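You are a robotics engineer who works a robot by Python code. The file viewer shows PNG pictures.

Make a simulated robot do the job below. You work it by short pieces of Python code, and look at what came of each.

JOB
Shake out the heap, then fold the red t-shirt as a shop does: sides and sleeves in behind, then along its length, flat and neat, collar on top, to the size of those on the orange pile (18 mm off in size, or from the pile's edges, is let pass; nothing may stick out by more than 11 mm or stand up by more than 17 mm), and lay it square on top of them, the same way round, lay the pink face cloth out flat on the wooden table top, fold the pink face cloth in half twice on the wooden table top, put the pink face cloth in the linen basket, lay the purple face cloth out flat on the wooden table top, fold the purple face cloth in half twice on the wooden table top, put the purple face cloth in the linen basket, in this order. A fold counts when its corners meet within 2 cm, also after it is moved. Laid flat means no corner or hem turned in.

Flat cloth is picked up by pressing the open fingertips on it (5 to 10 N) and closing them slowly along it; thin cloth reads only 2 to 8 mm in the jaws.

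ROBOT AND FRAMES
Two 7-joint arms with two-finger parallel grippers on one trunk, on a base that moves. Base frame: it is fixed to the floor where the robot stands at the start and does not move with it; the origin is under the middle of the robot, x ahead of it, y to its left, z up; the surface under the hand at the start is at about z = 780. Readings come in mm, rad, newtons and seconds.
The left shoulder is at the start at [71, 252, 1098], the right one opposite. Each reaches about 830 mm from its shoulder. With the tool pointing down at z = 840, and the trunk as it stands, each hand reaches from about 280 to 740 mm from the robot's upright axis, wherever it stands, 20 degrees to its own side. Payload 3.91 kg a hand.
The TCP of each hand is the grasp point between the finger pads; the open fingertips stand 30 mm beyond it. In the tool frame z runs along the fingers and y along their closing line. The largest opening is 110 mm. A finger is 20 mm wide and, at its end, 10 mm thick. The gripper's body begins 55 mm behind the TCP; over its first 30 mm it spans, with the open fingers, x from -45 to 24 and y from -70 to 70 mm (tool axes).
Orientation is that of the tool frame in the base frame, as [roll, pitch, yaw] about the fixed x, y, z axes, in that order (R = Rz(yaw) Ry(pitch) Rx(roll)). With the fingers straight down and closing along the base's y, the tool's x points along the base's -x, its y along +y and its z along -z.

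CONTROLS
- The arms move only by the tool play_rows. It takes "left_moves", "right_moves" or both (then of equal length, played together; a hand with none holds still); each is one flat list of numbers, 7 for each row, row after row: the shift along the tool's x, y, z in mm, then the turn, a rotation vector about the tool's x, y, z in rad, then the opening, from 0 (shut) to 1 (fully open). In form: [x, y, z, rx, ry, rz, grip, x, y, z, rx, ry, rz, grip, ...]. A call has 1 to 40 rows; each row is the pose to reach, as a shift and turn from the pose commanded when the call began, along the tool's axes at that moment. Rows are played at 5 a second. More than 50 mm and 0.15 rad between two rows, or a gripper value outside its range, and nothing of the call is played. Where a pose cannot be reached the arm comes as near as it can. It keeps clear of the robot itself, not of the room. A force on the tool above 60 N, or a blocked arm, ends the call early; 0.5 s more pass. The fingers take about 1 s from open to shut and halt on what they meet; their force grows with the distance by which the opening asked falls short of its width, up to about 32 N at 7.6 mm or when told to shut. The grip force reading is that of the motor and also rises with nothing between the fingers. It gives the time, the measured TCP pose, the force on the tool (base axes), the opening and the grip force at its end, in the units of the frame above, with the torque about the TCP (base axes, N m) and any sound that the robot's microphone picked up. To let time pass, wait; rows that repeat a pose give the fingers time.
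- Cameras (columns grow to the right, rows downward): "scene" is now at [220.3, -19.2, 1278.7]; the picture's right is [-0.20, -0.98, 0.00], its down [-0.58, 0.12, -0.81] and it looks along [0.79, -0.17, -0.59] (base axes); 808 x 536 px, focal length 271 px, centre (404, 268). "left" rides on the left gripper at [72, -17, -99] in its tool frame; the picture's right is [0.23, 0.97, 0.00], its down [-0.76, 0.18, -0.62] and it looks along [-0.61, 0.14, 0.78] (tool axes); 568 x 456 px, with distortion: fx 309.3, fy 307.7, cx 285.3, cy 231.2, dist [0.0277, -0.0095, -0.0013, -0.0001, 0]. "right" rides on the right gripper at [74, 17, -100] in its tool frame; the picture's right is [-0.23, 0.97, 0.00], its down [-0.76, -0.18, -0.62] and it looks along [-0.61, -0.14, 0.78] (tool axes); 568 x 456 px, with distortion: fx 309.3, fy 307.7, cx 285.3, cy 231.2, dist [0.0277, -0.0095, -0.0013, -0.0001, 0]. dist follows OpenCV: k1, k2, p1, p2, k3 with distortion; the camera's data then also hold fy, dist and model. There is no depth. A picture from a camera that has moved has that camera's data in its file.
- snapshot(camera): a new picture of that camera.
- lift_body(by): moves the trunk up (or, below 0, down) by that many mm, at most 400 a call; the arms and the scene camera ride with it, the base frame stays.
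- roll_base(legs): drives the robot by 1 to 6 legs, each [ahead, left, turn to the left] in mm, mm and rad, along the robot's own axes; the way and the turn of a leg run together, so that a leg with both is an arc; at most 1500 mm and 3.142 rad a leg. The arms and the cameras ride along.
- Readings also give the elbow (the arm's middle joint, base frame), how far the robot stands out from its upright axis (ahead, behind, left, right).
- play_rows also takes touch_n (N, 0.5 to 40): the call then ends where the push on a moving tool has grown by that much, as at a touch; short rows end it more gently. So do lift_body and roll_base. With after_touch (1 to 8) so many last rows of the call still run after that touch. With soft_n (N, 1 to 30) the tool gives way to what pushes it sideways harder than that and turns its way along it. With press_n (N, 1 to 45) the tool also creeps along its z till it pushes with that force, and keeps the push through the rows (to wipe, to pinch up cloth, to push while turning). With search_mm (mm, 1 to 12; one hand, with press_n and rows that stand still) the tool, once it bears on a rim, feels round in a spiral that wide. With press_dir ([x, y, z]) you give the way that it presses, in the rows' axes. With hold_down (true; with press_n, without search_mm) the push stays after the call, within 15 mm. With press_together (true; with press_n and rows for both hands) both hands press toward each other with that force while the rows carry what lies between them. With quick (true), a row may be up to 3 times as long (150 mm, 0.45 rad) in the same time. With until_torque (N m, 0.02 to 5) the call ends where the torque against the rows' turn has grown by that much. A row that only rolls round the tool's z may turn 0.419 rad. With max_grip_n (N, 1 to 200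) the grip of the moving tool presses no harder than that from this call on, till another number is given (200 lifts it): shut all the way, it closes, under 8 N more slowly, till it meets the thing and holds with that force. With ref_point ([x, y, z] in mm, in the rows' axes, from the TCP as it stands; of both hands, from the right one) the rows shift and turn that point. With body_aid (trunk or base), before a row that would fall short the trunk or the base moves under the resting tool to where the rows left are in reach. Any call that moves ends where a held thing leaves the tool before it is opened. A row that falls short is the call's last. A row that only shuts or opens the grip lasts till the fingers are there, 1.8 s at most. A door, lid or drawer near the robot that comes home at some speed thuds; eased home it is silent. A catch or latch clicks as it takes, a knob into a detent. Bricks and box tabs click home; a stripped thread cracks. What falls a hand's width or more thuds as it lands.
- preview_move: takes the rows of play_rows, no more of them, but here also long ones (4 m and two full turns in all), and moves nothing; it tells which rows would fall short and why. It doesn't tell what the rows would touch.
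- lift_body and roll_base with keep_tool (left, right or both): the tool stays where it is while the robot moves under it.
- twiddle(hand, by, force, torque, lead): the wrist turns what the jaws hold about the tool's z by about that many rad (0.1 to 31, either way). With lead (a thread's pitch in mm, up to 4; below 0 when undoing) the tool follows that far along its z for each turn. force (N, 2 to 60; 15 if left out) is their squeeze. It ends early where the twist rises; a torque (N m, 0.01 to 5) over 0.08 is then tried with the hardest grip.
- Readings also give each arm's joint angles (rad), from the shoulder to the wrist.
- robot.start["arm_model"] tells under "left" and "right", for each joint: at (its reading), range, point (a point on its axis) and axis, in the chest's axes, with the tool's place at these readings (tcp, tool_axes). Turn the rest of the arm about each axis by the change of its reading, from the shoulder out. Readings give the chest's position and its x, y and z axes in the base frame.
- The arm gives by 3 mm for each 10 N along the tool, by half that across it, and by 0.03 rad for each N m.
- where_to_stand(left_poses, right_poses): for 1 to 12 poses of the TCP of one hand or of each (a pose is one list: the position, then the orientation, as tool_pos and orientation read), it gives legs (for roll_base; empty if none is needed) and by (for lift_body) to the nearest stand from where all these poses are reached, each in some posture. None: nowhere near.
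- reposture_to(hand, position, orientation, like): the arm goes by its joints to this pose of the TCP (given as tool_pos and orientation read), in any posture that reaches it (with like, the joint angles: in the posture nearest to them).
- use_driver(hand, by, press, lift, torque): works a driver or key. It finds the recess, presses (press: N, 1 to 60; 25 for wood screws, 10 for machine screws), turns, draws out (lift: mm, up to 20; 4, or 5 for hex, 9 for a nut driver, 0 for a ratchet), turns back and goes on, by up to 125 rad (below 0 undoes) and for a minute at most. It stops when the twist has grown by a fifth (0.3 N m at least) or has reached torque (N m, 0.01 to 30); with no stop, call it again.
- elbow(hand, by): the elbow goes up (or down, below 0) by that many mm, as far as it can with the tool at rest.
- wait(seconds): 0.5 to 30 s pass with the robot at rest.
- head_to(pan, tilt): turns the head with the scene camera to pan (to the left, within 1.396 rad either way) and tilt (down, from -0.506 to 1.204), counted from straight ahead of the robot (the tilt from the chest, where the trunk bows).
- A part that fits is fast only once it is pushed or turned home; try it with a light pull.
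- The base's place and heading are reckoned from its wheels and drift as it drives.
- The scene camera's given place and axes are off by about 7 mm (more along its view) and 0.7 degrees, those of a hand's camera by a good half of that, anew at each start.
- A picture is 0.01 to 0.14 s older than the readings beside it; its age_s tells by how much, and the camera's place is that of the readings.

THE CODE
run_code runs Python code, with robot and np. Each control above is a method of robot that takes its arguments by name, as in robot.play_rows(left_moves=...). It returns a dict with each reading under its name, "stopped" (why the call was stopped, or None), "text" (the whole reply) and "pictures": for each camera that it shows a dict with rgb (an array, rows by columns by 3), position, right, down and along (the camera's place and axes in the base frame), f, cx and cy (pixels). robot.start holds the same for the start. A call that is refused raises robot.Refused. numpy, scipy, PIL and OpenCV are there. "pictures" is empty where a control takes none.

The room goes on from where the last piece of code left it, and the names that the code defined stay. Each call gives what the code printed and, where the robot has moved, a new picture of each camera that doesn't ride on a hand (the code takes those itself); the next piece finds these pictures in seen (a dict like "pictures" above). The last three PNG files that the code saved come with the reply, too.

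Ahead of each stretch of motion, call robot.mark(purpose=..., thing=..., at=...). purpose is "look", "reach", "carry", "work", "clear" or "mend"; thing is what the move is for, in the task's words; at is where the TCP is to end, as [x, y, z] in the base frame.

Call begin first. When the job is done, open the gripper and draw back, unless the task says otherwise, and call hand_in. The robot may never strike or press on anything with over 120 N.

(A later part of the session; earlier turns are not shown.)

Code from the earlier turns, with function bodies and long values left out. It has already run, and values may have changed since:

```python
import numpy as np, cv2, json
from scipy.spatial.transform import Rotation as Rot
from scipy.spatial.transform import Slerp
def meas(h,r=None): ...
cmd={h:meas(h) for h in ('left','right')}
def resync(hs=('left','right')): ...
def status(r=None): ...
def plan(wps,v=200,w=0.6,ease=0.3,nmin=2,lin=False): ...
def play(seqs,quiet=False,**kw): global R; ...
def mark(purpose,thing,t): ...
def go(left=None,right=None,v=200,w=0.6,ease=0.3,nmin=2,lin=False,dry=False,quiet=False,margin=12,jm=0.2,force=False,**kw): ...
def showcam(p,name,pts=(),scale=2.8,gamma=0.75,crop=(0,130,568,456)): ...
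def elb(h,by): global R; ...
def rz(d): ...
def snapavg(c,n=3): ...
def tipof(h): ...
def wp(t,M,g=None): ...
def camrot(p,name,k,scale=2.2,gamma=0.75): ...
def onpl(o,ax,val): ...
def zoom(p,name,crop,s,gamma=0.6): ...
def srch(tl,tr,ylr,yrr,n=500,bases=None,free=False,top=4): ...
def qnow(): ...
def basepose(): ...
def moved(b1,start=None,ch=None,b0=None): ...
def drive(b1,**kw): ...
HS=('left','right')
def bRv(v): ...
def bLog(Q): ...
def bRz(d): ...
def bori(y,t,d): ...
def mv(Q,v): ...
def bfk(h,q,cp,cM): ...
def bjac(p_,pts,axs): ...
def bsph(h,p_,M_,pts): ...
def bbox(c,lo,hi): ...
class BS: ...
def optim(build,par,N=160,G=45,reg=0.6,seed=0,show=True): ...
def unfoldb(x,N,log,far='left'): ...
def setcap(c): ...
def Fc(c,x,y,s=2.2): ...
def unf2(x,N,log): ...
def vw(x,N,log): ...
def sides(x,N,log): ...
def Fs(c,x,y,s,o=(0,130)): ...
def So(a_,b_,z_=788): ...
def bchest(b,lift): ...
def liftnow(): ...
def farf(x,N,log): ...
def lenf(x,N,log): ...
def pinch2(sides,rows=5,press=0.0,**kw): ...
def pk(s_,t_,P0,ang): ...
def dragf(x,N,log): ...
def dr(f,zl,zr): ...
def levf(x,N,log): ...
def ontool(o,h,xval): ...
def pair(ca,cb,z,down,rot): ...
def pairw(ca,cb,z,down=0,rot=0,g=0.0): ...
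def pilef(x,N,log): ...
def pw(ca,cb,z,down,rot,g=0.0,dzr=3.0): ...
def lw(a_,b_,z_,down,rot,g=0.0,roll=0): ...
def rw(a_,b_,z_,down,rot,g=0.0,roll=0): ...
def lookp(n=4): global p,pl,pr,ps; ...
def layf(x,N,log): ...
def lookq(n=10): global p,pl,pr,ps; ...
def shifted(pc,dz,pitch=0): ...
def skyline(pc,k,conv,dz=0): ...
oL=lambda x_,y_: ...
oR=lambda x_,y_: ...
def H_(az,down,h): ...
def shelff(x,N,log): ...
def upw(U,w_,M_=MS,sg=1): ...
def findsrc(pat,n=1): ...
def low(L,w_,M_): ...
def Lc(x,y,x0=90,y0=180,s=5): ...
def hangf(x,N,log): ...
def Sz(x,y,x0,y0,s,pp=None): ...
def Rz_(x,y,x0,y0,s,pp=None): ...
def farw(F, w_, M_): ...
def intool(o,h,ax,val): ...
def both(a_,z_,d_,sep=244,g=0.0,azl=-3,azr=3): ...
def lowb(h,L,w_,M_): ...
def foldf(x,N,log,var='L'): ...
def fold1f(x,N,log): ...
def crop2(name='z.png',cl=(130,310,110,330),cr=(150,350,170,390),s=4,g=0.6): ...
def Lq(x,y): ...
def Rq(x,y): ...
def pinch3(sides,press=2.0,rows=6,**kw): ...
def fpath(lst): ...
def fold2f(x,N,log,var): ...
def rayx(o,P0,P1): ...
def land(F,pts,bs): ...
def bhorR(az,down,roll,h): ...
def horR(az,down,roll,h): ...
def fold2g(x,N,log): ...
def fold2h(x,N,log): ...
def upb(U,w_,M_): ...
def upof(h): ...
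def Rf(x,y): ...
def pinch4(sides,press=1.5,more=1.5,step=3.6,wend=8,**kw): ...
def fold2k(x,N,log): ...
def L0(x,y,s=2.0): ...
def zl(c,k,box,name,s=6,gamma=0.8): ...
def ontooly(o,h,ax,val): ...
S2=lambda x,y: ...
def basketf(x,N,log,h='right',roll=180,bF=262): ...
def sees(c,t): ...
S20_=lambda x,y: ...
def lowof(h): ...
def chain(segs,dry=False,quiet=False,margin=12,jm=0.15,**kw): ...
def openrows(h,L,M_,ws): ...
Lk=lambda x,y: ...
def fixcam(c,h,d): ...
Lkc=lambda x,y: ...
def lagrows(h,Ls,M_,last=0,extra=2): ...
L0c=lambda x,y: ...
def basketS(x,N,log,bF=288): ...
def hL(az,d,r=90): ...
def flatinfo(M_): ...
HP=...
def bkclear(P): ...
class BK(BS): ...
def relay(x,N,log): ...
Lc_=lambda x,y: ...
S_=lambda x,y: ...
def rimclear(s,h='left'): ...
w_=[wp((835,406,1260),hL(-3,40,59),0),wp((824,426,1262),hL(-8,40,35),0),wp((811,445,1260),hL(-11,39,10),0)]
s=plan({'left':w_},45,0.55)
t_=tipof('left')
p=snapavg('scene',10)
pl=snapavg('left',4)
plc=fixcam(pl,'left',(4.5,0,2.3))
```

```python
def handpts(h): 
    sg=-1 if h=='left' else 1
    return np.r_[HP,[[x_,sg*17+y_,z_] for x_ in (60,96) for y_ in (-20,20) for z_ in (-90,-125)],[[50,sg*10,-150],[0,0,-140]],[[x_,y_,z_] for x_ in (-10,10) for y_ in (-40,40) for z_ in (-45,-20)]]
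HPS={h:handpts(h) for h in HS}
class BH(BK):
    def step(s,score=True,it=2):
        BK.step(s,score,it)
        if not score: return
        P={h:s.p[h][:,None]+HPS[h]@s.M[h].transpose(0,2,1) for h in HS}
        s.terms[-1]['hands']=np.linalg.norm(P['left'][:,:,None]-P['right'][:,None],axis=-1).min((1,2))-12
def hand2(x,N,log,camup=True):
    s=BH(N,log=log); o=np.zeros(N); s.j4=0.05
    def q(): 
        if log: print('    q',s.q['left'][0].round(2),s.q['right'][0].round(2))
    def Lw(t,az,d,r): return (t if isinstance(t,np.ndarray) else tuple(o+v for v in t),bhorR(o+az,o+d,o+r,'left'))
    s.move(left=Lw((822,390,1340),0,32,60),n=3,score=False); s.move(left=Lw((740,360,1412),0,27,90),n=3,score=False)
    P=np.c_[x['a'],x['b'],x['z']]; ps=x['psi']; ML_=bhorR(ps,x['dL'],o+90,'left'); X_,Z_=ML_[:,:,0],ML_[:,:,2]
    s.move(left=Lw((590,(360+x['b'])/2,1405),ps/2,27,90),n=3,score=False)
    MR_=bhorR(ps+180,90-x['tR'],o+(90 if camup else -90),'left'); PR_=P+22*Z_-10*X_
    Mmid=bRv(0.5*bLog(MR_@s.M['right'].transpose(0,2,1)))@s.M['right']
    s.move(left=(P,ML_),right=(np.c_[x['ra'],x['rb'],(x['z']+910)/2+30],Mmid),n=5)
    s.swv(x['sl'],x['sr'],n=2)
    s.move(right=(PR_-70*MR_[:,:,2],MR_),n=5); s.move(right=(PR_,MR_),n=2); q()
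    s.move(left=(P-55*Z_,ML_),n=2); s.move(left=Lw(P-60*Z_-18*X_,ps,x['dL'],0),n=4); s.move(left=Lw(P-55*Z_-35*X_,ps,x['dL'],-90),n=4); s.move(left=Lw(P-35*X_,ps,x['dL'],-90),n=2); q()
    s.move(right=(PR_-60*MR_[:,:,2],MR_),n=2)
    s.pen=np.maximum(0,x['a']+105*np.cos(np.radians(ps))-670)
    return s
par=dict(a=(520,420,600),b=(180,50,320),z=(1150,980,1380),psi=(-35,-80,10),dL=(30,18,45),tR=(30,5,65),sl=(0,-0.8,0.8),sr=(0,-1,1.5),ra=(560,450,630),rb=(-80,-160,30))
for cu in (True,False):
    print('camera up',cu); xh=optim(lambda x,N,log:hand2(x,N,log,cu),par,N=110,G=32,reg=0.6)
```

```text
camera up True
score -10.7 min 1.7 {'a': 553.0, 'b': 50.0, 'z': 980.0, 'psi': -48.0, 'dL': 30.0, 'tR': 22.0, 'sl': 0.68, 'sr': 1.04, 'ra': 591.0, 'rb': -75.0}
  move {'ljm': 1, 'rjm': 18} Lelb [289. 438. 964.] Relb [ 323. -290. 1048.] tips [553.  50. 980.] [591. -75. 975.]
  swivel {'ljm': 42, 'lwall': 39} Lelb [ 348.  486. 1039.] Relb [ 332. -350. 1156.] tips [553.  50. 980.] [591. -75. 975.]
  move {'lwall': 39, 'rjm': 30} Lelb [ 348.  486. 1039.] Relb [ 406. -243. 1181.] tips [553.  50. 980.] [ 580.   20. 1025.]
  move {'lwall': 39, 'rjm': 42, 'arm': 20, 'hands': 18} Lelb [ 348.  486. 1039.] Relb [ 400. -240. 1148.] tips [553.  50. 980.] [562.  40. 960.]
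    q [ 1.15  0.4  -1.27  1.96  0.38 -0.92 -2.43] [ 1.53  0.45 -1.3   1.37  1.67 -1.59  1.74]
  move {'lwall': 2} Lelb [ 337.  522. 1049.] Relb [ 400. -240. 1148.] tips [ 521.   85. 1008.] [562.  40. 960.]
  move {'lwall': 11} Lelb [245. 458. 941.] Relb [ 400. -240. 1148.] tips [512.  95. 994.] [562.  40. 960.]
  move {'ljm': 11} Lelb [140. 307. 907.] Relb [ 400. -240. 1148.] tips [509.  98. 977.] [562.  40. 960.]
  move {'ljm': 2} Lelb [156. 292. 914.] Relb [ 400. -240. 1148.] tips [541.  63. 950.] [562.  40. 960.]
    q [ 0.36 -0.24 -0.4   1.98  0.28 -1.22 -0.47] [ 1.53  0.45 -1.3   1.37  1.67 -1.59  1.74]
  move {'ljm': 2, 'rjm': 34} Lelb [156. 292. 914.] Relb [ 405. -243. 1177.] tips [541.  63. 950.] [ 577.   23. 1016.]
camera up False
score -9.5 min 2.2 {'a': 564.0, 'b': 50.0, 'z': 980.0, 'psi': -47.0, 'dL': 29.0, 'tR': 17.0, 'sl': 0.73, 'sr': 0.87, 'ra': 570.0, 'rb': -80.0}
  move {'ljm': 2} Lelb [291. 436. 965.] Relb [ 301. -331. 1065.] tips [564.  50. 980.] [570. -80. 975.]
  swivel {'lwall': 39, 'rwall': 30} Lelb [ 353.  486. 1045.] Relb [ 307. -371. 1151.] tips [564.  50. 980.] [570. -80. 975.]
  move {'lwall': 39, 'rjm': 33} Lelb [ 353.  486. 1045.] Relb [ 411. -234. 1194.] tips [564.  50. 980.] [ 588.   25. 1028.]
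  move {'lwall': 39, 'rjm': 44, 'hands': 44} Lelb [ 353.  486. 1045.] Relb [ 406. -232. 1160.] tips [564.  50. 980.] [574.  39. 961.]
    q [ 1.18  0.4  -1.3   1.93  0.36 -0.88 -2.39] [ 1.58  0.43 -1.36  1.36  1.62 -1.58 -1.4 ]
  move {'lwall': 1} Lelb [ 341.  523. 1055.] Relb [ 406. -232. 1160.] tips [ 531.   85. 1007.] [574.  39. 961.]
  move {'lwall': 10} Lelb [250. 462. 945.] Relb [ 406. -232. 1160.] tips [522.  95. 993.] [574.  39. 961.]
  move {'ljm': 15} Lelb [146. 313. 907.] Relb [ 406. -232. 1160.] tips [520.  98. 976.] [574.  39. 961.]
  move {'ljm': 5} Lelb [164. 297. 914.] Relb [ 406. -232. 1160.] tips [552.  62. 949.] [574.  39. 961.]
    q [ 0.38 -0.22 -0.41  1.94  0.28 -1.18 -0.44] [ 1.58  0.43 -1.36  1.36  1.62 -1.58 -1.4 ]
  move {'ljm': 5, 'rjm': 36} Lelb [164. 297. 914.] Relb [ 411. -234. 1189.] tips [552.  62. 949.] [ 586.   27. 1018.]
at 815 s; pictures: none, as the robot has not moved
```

```python
def hand3(x,N,log,camup=False,mvbase=False):
    s=BH(N,log=log); o=np.zeros(N); s.j4=0.05
    def q(): 
        if log: print('    q',s.q['left'][0].round(2),s.q['right'][0].round(2))
    def Lw(t,az,d,r): return (t if isinstance(t,np.ndarray) else tuple(o+v for v in t),bhorR(o+az,o+d,o+r,'left'))
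    s.move(left=Lw((822,390,1340),0,32,60),n=3,score=False); s.move(left=Lw((740,340,1412),0,27,90),n=3,score=False)
    if mvbase: s.base((x['ba'],x['bb'],x['hd']),n=2)
    P=np.c_[x['a'],x['b'],x['z']]; ps=x['psi']; ML_=bhorR(ps,x['dL'],x['r1'],'left'); X_,Z_=ML_[:,:,0],ML_[:,:,2]
    if not mvbase: s.move(left=Lw((610,x['b1'],1400),ps/3,x['d1'],90),n=3)
    Rrel=bRv(np.c_[o,-np.radians(90+x['obl']),o])          # right fingers along -x of the left hand, leaning by obl
    MR_=ML_@Rrel@bRz(o+(180 if camup else 0)); PR_=P+22*Z_-10*X_
    Mmid=bRv(0.5*bLog(MR_@s.M['right'].transpose(0,2,1)))@s.M['right']
    s.swv(x['sl'],x['sr'],n=2)
    s.move(left=(P,ML_),right=(np.c_[x['ra'],x['rb'],x['rz']],Mmid),n=6)
    s.move(right=(PR_-70*MR_[:,:,2],MR_),n=5); s.move(right=(PR_,MR_),n=2); q()
    s.move(left=(P-50*Z_,ML_),n=2)
    Q=bRv(Z_*np.radians(x['tl'])[:,None]); Pc=PR_; M2=Q@ML_@bRz(o-180); P2=Pc+mv(Q,P-35*X_-Pc); MR2=Q@MR_
    s.move(left=((P+P2)/2-55*Z_,ML_@bRz((x['tl']-180)/2)),right=(Pc,MR2),n=4); s.swv(x['sl2'],0,n=2)
    s.move(left=(P2-50*Z_,M2),n=4); s.move(left=(P2,M2),n=2); q()
    s.move(right=(PR_-60*MR2[:,:,2],MR2),n=2)
    s.pen=np.maximum(0,x['a']+105*np.cos(np.radians(ps))-670)
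    if mvbase: s.pen=s.pen+np.maximum(0,x['ba']+150*np.abs(np.sin(np.radians(x['hd'])))-80)
    return s
par=dict(a=(560,450,640),b=(150,0,320),z=(1100,960,1380),psi=(-25,-80,15),dL=(30,15,50),r1=(95,75,130),obl=(0,-25,30),tl=(15,0,50),sl=(0,-0.8,0.8),sl2=(0,-0.8,0.8),sr=(0,-1,1.5),ra=(580,450,650),rb=(-80,-200,30),rz=(1050,930,1250),b1=(280,150,380),d1=(20,5,30))
for cu in (False,True):
    print('camera up',cu); xh=optim(lambda x,N,log:hand3(x,N,log,cu),par,N=130,G=40,reg=0.4)
```

```text
camera up False
score 27.6 min 34.9 {'a': 530.0, 'b': 19.0, 'z': 979.0, 'psi': -47.0, 'dL': 28.0, 'r1': 101.0, 'obl': -2.0, 'tl': 18.0, 'sl': 0.2, 'sl2': 0.47, 'sr': 0.42, 'ra': 596.0, 'rb': -58.0, 'rz': 1027.0, 'b1': 227.0, 'd1': 5.0}
  move {'ljm': 34} Lelb [ 413.  459. 1164.] Relb [ 268. -313. 1014.] tips [ 610.  227. 1400.] [644. -97. 909.]
  swivel {'lwall': 38} Lelb [ 408.  487. 1185.] Relb [ 277. -345. 1057.] tips [ 610.  227. 1400.] [644. -97. 909.]
  move {'ljm': 43, 'lwall': 37} Lelb [ 333.  453. 1007.] Relb [ 314. -345. 1105.] tips [530.  19. 979.] [ 596.  -58. 1027.]
  move {'rjm': 32} Lelb [ 333.  453. 1007.] Relb [ 357. -302. 1119.] tips [530.  19. 979.] [ 552.  -22. 1022.]
  move {'rjm': 43} Lelb [ 333.  453. 1007.] Relb [ 351. -290. 1089.] tips [530.  19. 979.] [542.   9. 960.]
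    q [ 1.04  0.3  -1.23  1.98  0.24 -0.99 -2.62] [ 1.25  0.61 -0.96  1.62  1.54 -1.58 -1.39]
  move {'lwall': 40} Lelb [ 325.  484. 1011.] Relb [ 351. -290. 1089.] tips [ 500.   51. 1002.] [542.   9. 960.]
  move {} Lelb [218. 417. 922.] Relb [ 302. -331. 1067.] tips [497.  65. 991.] [542.   9. 960.]
  swivel {} Lelb [272. 469. 960.] Relb [ 302. -331. 1067.] tips [497.  65. 991.] [542.   9. 960.]
  move {} Lelb [161. 361. 903.] Relb [ 302. -331. 1067.] tips [500.  72. 975.] [542.   9. 960.]
  move {'ljm': 35} Lelb [177. 341. 909.] Relb [ 302. -331. 1067.] tips [530.  39. 951.] [542.   9. 960.]
    q [ 0.43 -0.07 -0.61  1.97  0.24 -1.09 -0.68] [ 1.07  0.75 -0.85  1.85  1.44 -1.27 -1.34]
  move {'ljm': 35} Lelb [177. 341. 909.] Relb [ 293. -356. 1092.] tips [530.  39. 951.] [ 536.  -27. 1007.]
camera up True
score 27.4 min 35.4 {'a': 525.0, 'b': 16.0, 'z': 988.0, 'psi': -51.0, 'dL': 30.0, 'r1': 98.0, 'obl': 4.0, 'tl': 16.0, 'sl': 0.25, 'sl2': 0.44, 'sr': 0.71, 'ra': 593.0, 'rb': -73.0, 'rz': 1055.0, 'b1': 219.0, 'd1': 5.0}
  move {'ljm': 35} Lelb [ 413.  455. 1164.] Relb [ 268. -313. 1014.] tips [ 610.  219. 1400.] [644. -97. 909.]
  swivel {'lwall': 35, 'rwall': 42} Lelb [ 408.  490. 1190.] Relb [ 284. -360. 1085.] tips [ 610.  219. 1400.] [644. -97. 909.]
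  move {'ljm': 40, 'lwall': 35, 'rwall': 41} Lelb [ 342.  456. 1019.] Relb [ 336. -343. 1149.] tips [525.  16. 988.] [ 593.  -73. 1055.]
  move {'ljm': 40, 'rjm': 38} Lelb [ 342.  456. 1019.] Relb [ 356. -311. 1131.] tips [525.  16. 988.] [ 552.  -30. 1026.]
  move {'ljm': 40} Lelb [ 342.  456. 1019.] Relb [ 351. -300. 1101.] tips [525.  16. 988.] [535.   6. 968.]
    q [ 1.09  0.3  -1.22  1.98  0.37 -1.   -2.65] [ 1.29  0.64 -1.02  1.56  1.72 -1.55  1.74]
  move {'ljm': 43, 'lwall': 37} Lelb [ 336.  487. 1025.] Relb [ 351. -300. 1101.] tips [ 498.   50. 1013.] [535.   6. 968.]
  move {} Lelb [238. 421. 931.] Relb [ 308. -339. 1085.] tips [ 494.   63. 1001.] [535.   6. 968.]
  swivel {} Lelb [286. 471. 971.] Relb [ 308. -339. 1085.] tips [ 494.   63. 1001.] [535.   6. 968.]
  move {} Lelb [181. 366. 908.] Relb [ 308. -339. 1085.] tips [496.  70. 985.] [535.   6. 968.]
  move {'ljm': 38} Lelb [193. 345. 913.] Relb [ 308. -339. 1085.] tips [524.  36. 960.] [535.   6. 968.]
    q [ 0.48 -0.06 -0.61  1.99  0.31 -1.17 -0.62] [ 1.14  0.78 -0.93  1.78  1.64 -1.26  1.77]
  move {'ljm': 38, 'rwall': 40} Lelb [193. 345. 913.] Relb [ 299. -360. 1109.] tips [524.  36. 960.] [ 536.  -33. 1014.]
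at 815 s; pictures: none, as the robot has not moved
```

```python
PH=np.array([526,18,988.]); MH=horR(-50,30,98,'left'); XH,ZH=MH[:,0],MH[:,2]
MRH=MH@Rot.from_euler('y',-94,degrees=True).as_matrix()@rz(180); PRH=PH+22*ZH-10*XH
print(MRH.round(2),PRH)
Mmid=Slerp([0,1],Rot.from_matrix([cmd['right'][1],MRH]))(0.5).as_matrix()
outw=[wp((820,415,1315),hL(-4,35,48),0),wp((800,385,1385),hL(0,29,85),0),wp((735,335,1413),hL(-2,24,90),0),wp((625,245,1408),hL(-14,14,90),0)]
dn=[wp((575,150,1250),hL(-30,20,94),0),wp(PH,MH,0)]
segs=[dict(left=outw+dn,right=[wp((644,-97,910),cmd['right'][1],None)]*4+[wp((620,-90,975),Slerp([0,1],Rot.from_matrix([cmd['right'][1],MRH]))(0.25).as_matrix(),0.42),wp((600,-80,1045),Mmid,0.5)],v=190,w=0.6,ease=0.6)]
s=chain(segs,dry=True); print(rimclear(s))
```

```text
[[-0.54  0.8  -0.25]
 [ 0.63  0.58  0.51]
 [ 0.56  0.12 -0.82]] [536.13   8.09 968.42]
  sim left ikerr 0.2 jm 0.18 j7 {'wall': (36, 'cam'), 'shelf': (69, 'body'), 'basket': (1, 'body')} q [ 0.93  0.24 -1.06  1.99  0.34 -1.07 -2.82] elb [312. 435. 981.]
  sim right ikerr 0.3 jm 0.18 j6 {'shelf': (66, 'body')} q [ 1.17  0.58 -0.49  1.63  1.3  -1.83  1.18] elb [ 343. -293. 1078.]
  arm-arm 139
32 rows every row is in reach
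14.2
at 815 s; pictures: scene
```

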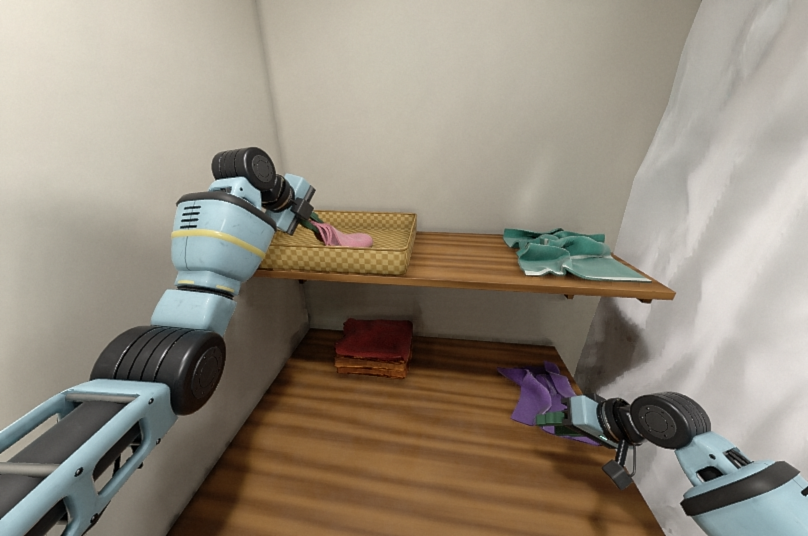

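```python
MH=horR(-50,30,93,'left'); XH,ZH=MH[:,0],MH[:,2]
MRH=MH@Rot.from_euler('y',-94,degrees=True).as_matrix()@rz(180); PRH=PH+22*ZH-10*XH
sl_=Slerp([0,1],Rot.from_matrix([cmd['right'][1],MRH]))
mark('mend','pink face cloth',PH-30*ZH)
elb('right',65); resync()
segs=[dict(left=outw+[wp((575,150,1250),hL(-30,20,92),0),wp(PH,MH,0)],right=[wp(tipof('right'),cmd['right'][1],None)]*4+[wp((620,-90,975),sl_(0.25).as_matrix(),0.42),wp((595,-75,1040),sl_(0.5).as_matrix(),0.5)],v=190,w=0.6,ease=0.6)]
s=chain(segs,dry=True); print(rimclear(s))
chain(segs,margin=-5,jm=0.2,quiet=True); status()
r_h=robot.head_to(pan=-0.1,tilt=0.8)
p=snapavg('scene',2); pl=snapavg('left',1); pr=snapavg('right',1)
camrot(pl,'l.png',0,2.0,0.8); showcam(pr,'r.png',crop=(0,0,568,456),scale=2)
```

```text
elbow right [ 282. -356. 1077.] [ 1.04  0.85 -0.91  1.63  1.28 -0.94  0.59] None
  sim left ikerr 0.2 jm 0.23 j7 {'wall': (36, 'cam'), 'shelf': (68, 'body'), 'basket': (0, 'body')} q [ 0.9   0.22 -1.04  1.99  0.34 -1.08 -2.77] elb [307. 431. 977.]
  sim right ikerr 0.3 jm 0.41 j6 {'curtain': (45, 'elbow'), 'shelf': (68, 'body')} q [ 1.39  0.76 -0.9   1.63  1.54 -1.59  1.23] elb [ 341. -334. 1139.]
  arm-arm 134
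32 rows every row is in reach
13.1
left joints allow a turn about the tool's z of: [2.443, -1.745]|right joints allow a turn about the tool's z of: [1.745, -4.189]|stops so far: 6
t 823.2 stopped None
  left [ 508.8   36.3 1004.8] z [ 0.55 -0.66 -0.5 ] y [-0.78 -0.62 -0.04] w 9.5 gf 29.9 F [ 0.4 -1.7 -1.5] elb [ 327.  444. 1000.] q [ 1.    0.27 -1.14  1.99  0.35 -1.04 -2.64]
  right [ 592.4  -87.1 1066.7] z [ 0.07  0.41 -0.91] y [0.44 0.81 0.4 ] w 53.8 gf 0.0 F [0.7 0.1 0. ] elb [ 341. -333. 1140.] q [ 1.39  0.76 -0.9   1.63  1.53 -1.59  1.23]
at 825 s; pictures: scene, l.png, r.png
```

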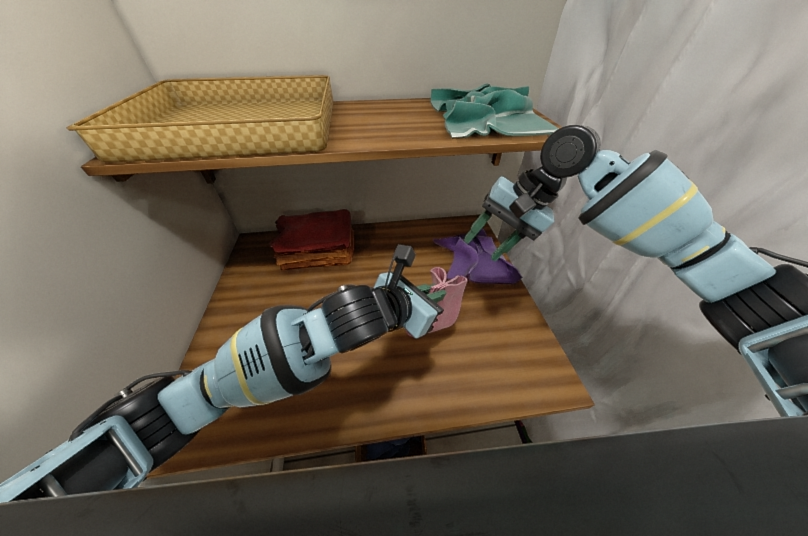

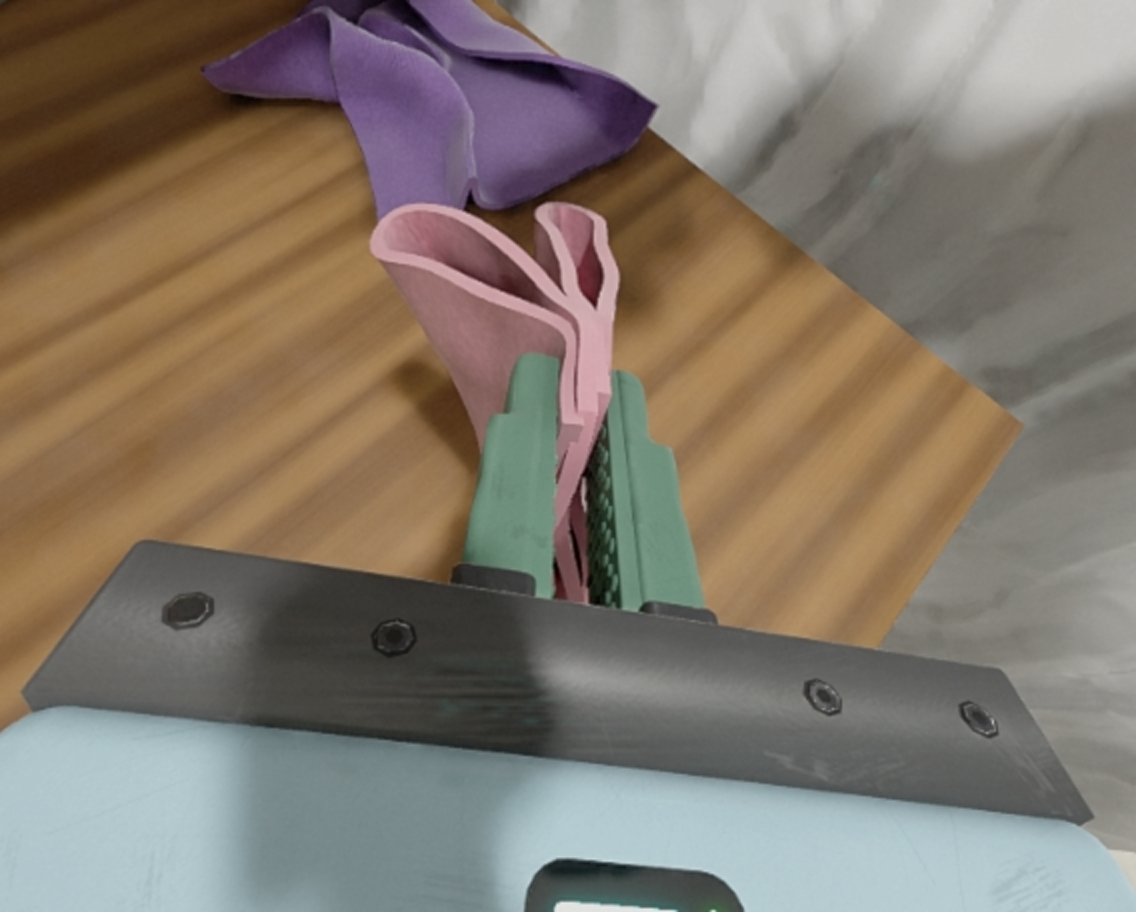

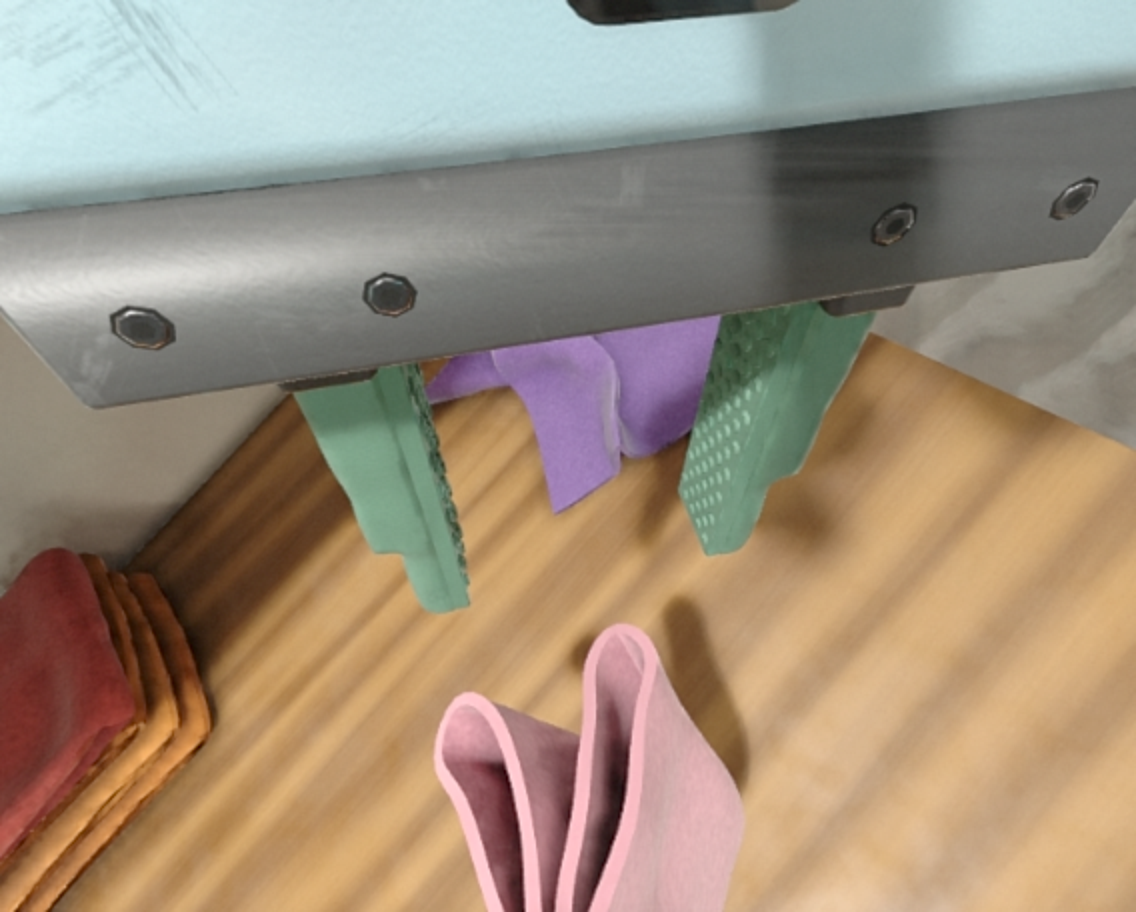

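```python
mark('mend','pink face cloth',PRH-30*MRH[:,2])
go(right=[wp(PRH-80*MRH[:,2],sl_(0.93).as_matrix(),0.5),wp(PRH-38*MRH[:,2],MRH,0.5)],v=110,w=0.65,jm=0.15)
pl=snapavg('left',1); pr=snapavg('right',1); plc=fixcam(pl,'left',(4.5,0,2.3))
camrot(pl,'l.png',0,2.0,0.8); showcam(pr,'r.png',crop=(0,0,568,456),scale=2)
```

```text
sim right ikerr 0.2 jm 0.24 j6 {'curtain': (70, 'elbow'), 'shelf': (39, 'wrist')} q [ 1.36  0.58 -0.97  1.43  1.74 -1.74  1.7 ] elb [ 369. -282. 1116.]
right joints allow a turn about the tool's z of: [1.222, -4.712]|stops so far: 6
t 827.0 stopped None
  left [ 509.4   37.  1005.2] z [ 0.56 -0.67 -0.5 ] y [-0.78 -0.62 -0.04] w 9.5 gf 30.1 F [ 0.3 -1.5 -1.4] elb [ 328.  446. 1000.] q [ 1.    0.27 -1.14  1.99  0.35 -1.04 -2.64]
  right [ 556.3  -23.7 1024.3] z [-0.32  0.46 -0.83] y [0.78 0.63 0.05] w 53.8 gf 0.0 F [1.2 0.2 0.5] elb [ 368. -281. 1114.] q [ 1.35  0.57 -0.96  1.44  1.73 -1.74  1.7 ]
at 827 s; pictures: scene, l.png, r.png
```

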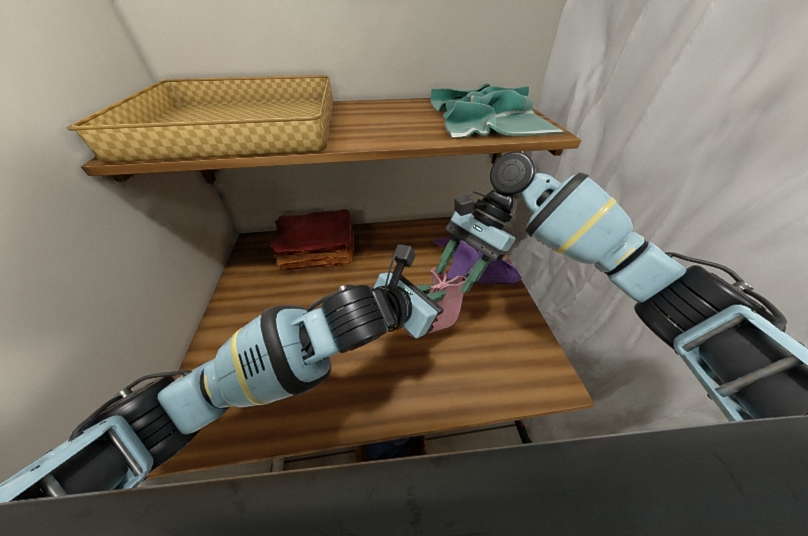

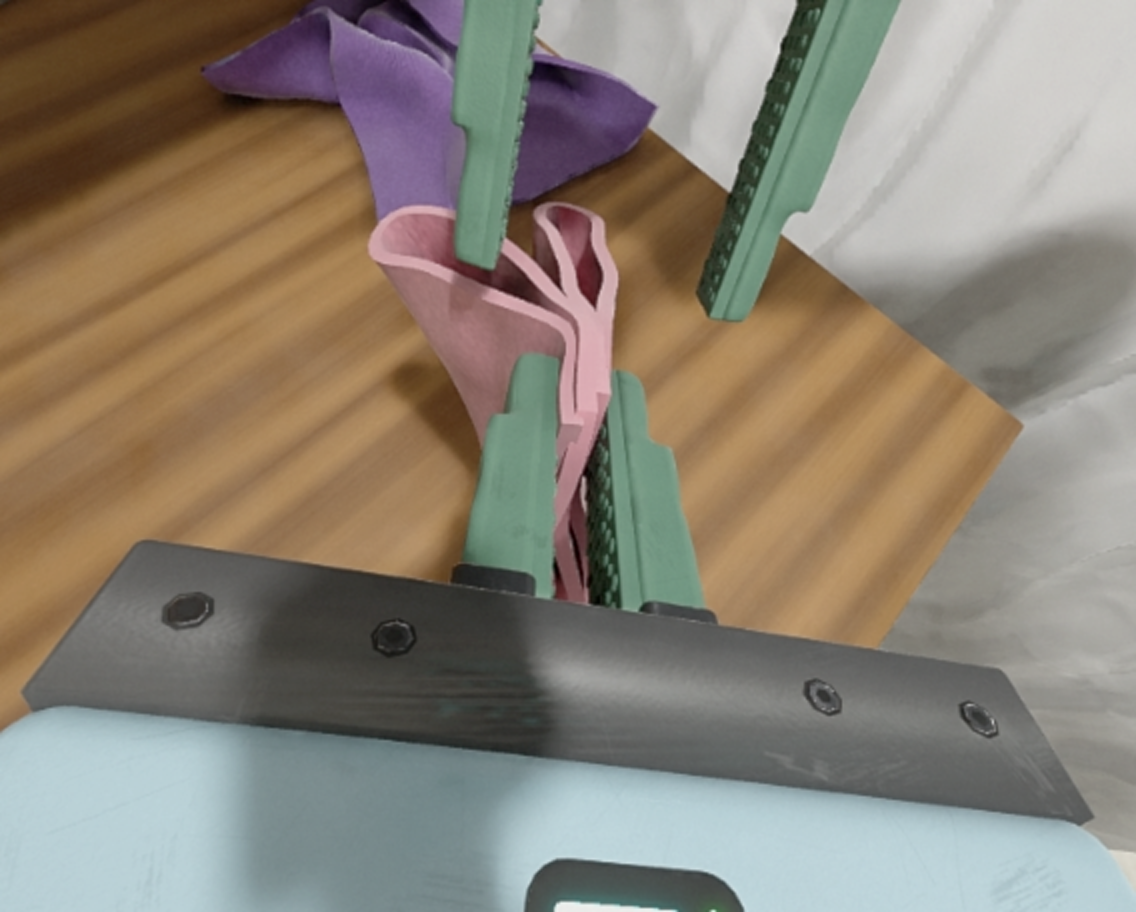

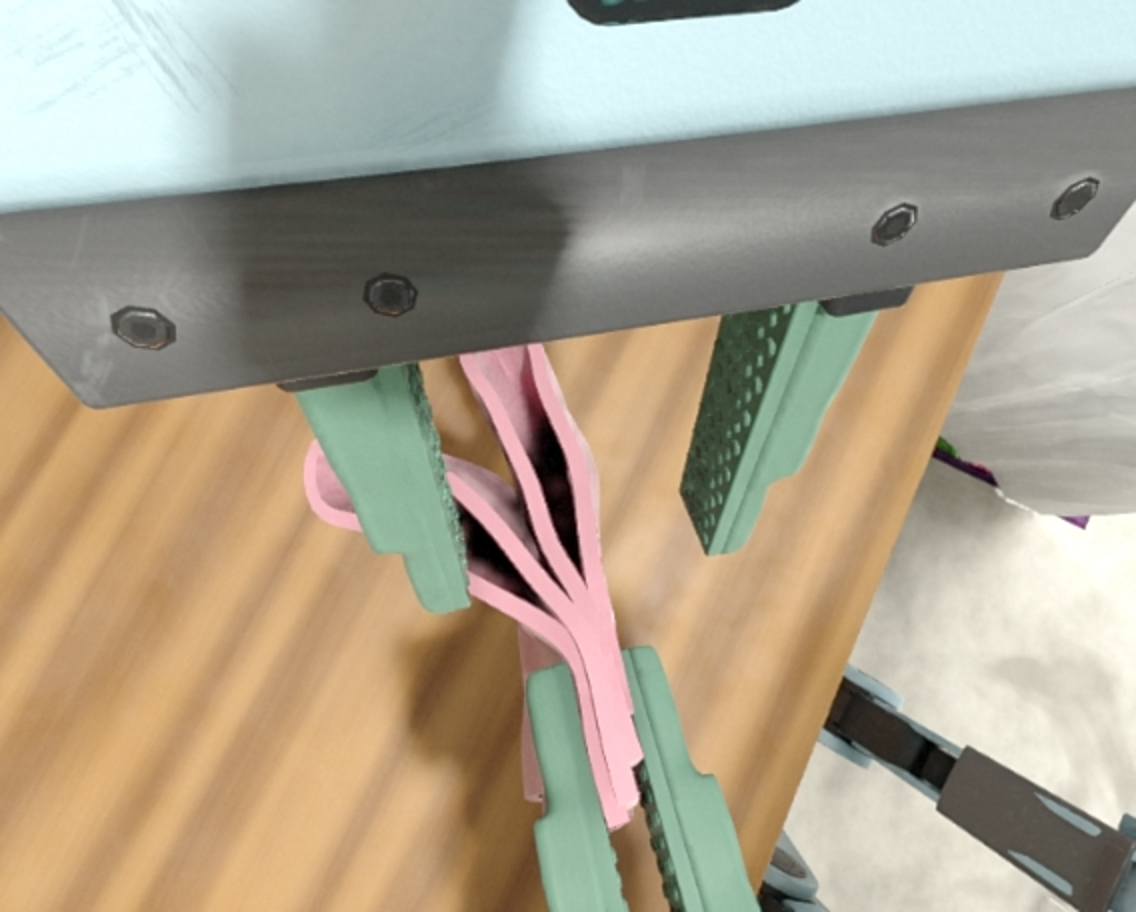

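```python
pr=snapavg('right',4); showcam(pr,'r.png',crop=(230,280,400,456),scale=6,gamma=1.3)
Rz6=lambda x,y:(pr,567-(230+(x+0.5)/6-0.5),455-(280+(y+0.5)/6-0.5))
print('left tips',ontool(Rf(570,663),'left',10),ontool(Rf(622,650),'left',10))
for nm,q_ in (('old top',(617,826)),('2',(630,806)),('3',(635,765)),('old bottom',(631,714))): print(nm,ontool(Rf(*q_),'left',14),ontool(Rf(*q_),'left',20))
print('left lobe hem',[ontool(Rf(*q_),'left',14).tolist() for q_ in ((560,650),(510,610),(470,592))],'right hem',[ontool(Rf(*q_),'left',14).tolist() for q_ in ((605,600),(598,500))])
pR,MR_=meas('right'); pL,ML_=meas('left'); print('right tips in left frame',[(ML_.T@(pR+MR_@np.array([10,y_,30])-pL)).round(1) for y_ in (27,-27)])
print('seen by left cam',ontool(L0c(495,268),'left',28),ontool(L0c(710,318),'left',28))
```

```text
left tips [10.  -6.4 29.7] [10.   6.2 30. ]
old top [14.  -4.8 -3.6] [20.  -5.4 -3.8]
2 [14.  -1.3 -0.9] [20.  -2.1 -1.2]
3 [14.   1.7  5.8] [20.   0.9  5.2]
old bottom [14.   3.7 15.4] [20.   2.7 14.4]
left lobe hem [[14.0, -8.3, 32.0], [14.0, -17.8, 43.7], [14.0, -26.4, 50.1]] right hem [[14.0, 4.8, 41.2], [14.0, 10.0, 68.2]]
right tips in left frame [array([ 25.8, -26.6,  44.5]), array([25.7, 27.4, 45. ])]
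seen by left cam [ 28.  -24.1  30.5] [28.  26.1 29.4]
at 827 s; pictures: r.png
```

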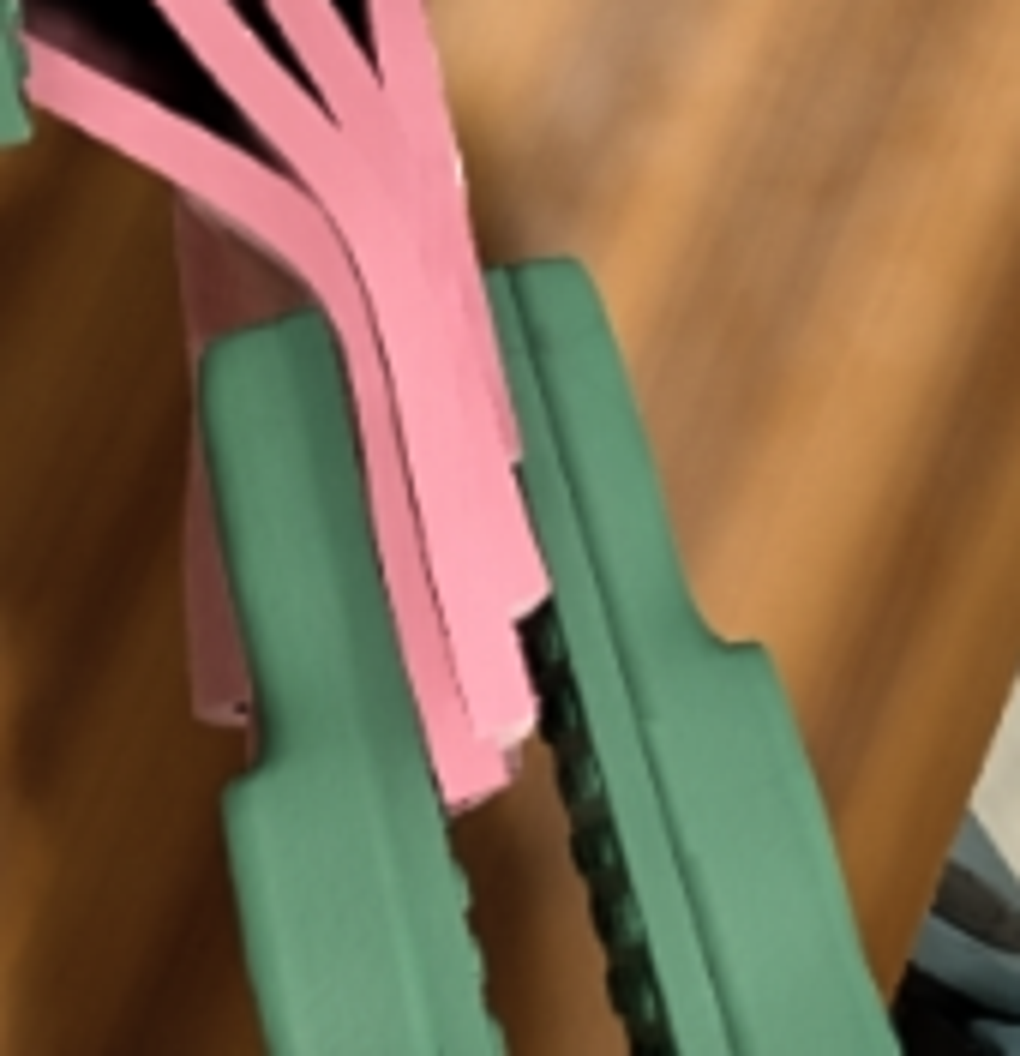

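```python
YH=ML_[:,1]; XH=ML_[:,0]; ZH=ML_[:,2]; tL=pL+30*ZH
PRH=tL+19*ZH-10*XH
mark('mend','pink face cloth',PRH-30*MRH[:,2])
chain([dict(right=[wp(PRH-34*MRH[:,2]-13*YH,MRH,88/110)],v=40,ease=0.2),dict(right=[wp(PRH-30*MRH[:,2]-13*YH,MRH,88/110)],rows=True),dict(right=[wp(PRH-13*YH,MRH,88/110)],v=60,ease=0.2)],jm=0.15,quiet=True)
pl=snapavg('left',1); pr=snapavg('right',1)
camrot(pl,'l.png',0,2.0,0.8); showcam(pr,'r.png',crop=(0,0,568,456),scale=2,gamma=1.0)
```

```text
right joints allow a turn about the tool's z of: [1.222, -4.712]|stops so far: 6
at 829 s; pictures: scene, l.png, r.png
```

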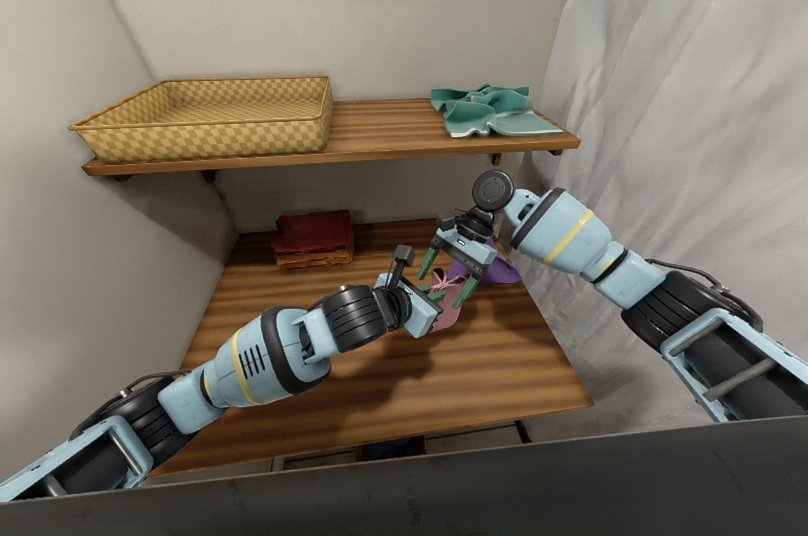

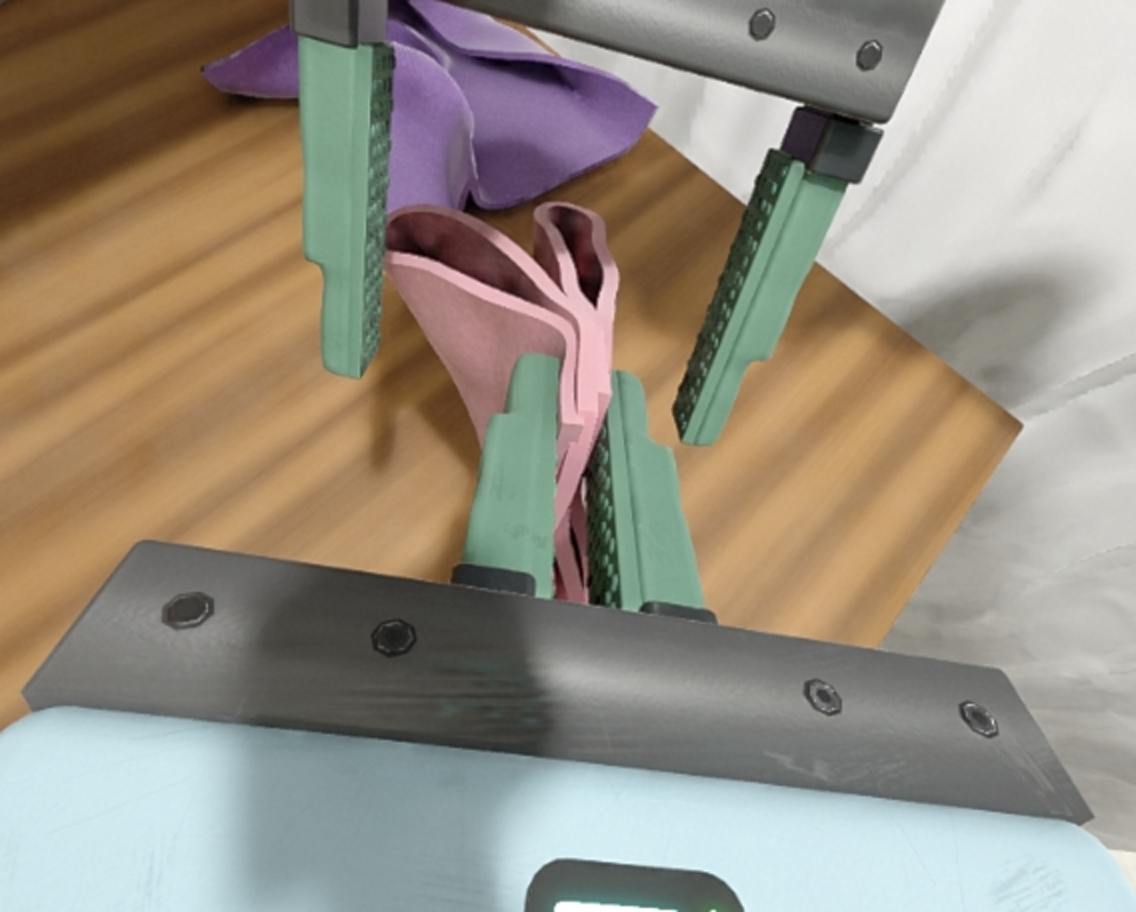

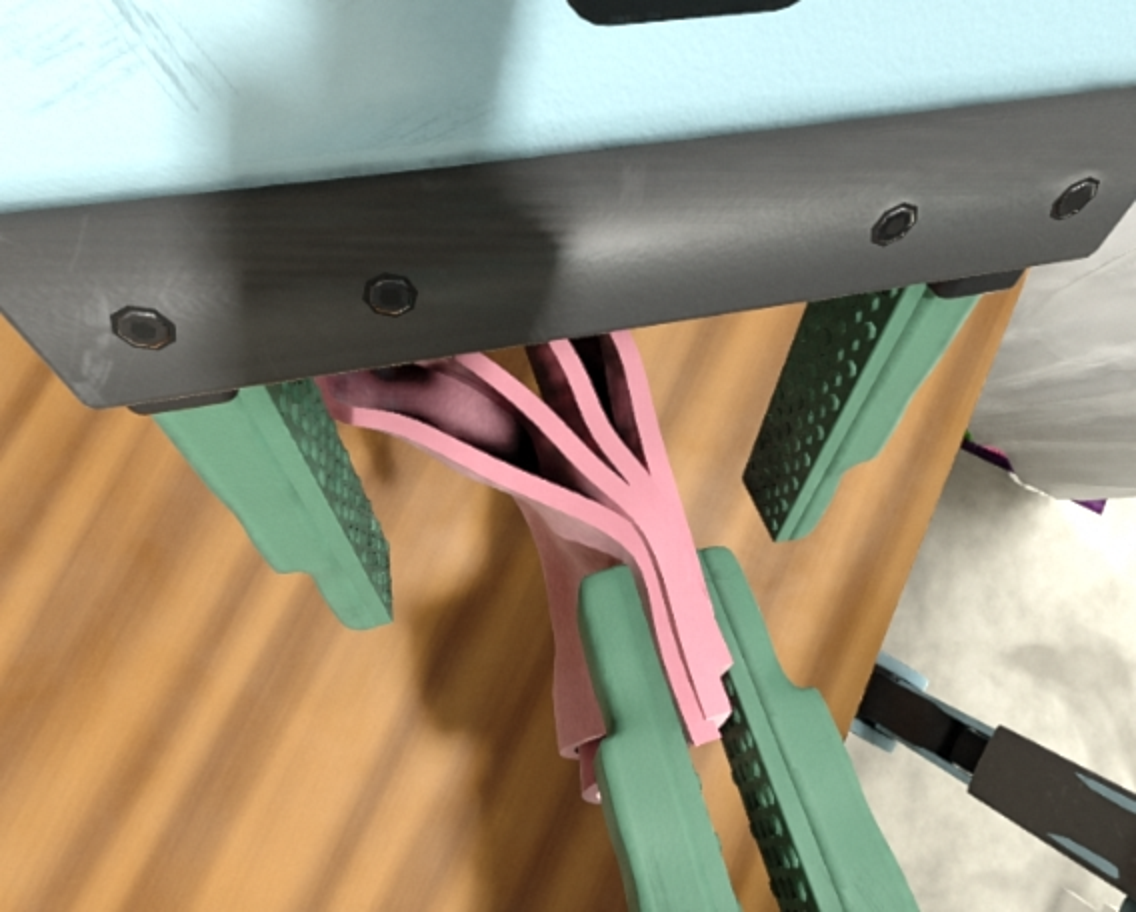

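```python
rows=[]
for w_,dy,dz in ((76,-9,-1),(62,-5,0),(48,-2,2),(36,0,4),(26,0,6),(18,0,8),(0,0,8),(0,0,8),(0,0,8)):
    rows.append(wp(PRH+dy*YH+dz*ZH,MRH,w_/110))
play({'right':rows})
pl=snapavg('left',1); pr=snapavg('right',1)
camrot(pl,'l.png',0,2.0,0.8); showcam(pr,'r.png',crop=(0,0,568,456),scale=2,gamma=1.0)
```

```text
right joints allow a turn about the tool's z of: [1.222, -4.712]|stops so far: 6
t 831.7 stopped None
  left [ 508.7   35.5 1004.6] z [ 0.55 -0.67 -0.5 ] y [-0.79 -0.62 -0.04] w 9.5 gf 30.1 F [-1.4 -4.8 -3.1] elb [ 328.  445. 1000.] q [ 1.    0.27 -1.14  1.98  0.36 -1.03 -2.64]
  right [547.2  -9.9 993.5] z [-0.32  0.46 -0.83] y [0.78 0.62 0.05] w 10.2 gf 31.4 F [2.7 3.9 2.1] elb [ 362. -280. 1101.] q [ 1.31  0.57 -1.    1.46  1.7  -1.67  1.7 ]
at 832 s; pictures: scene, l.png, r.png
```

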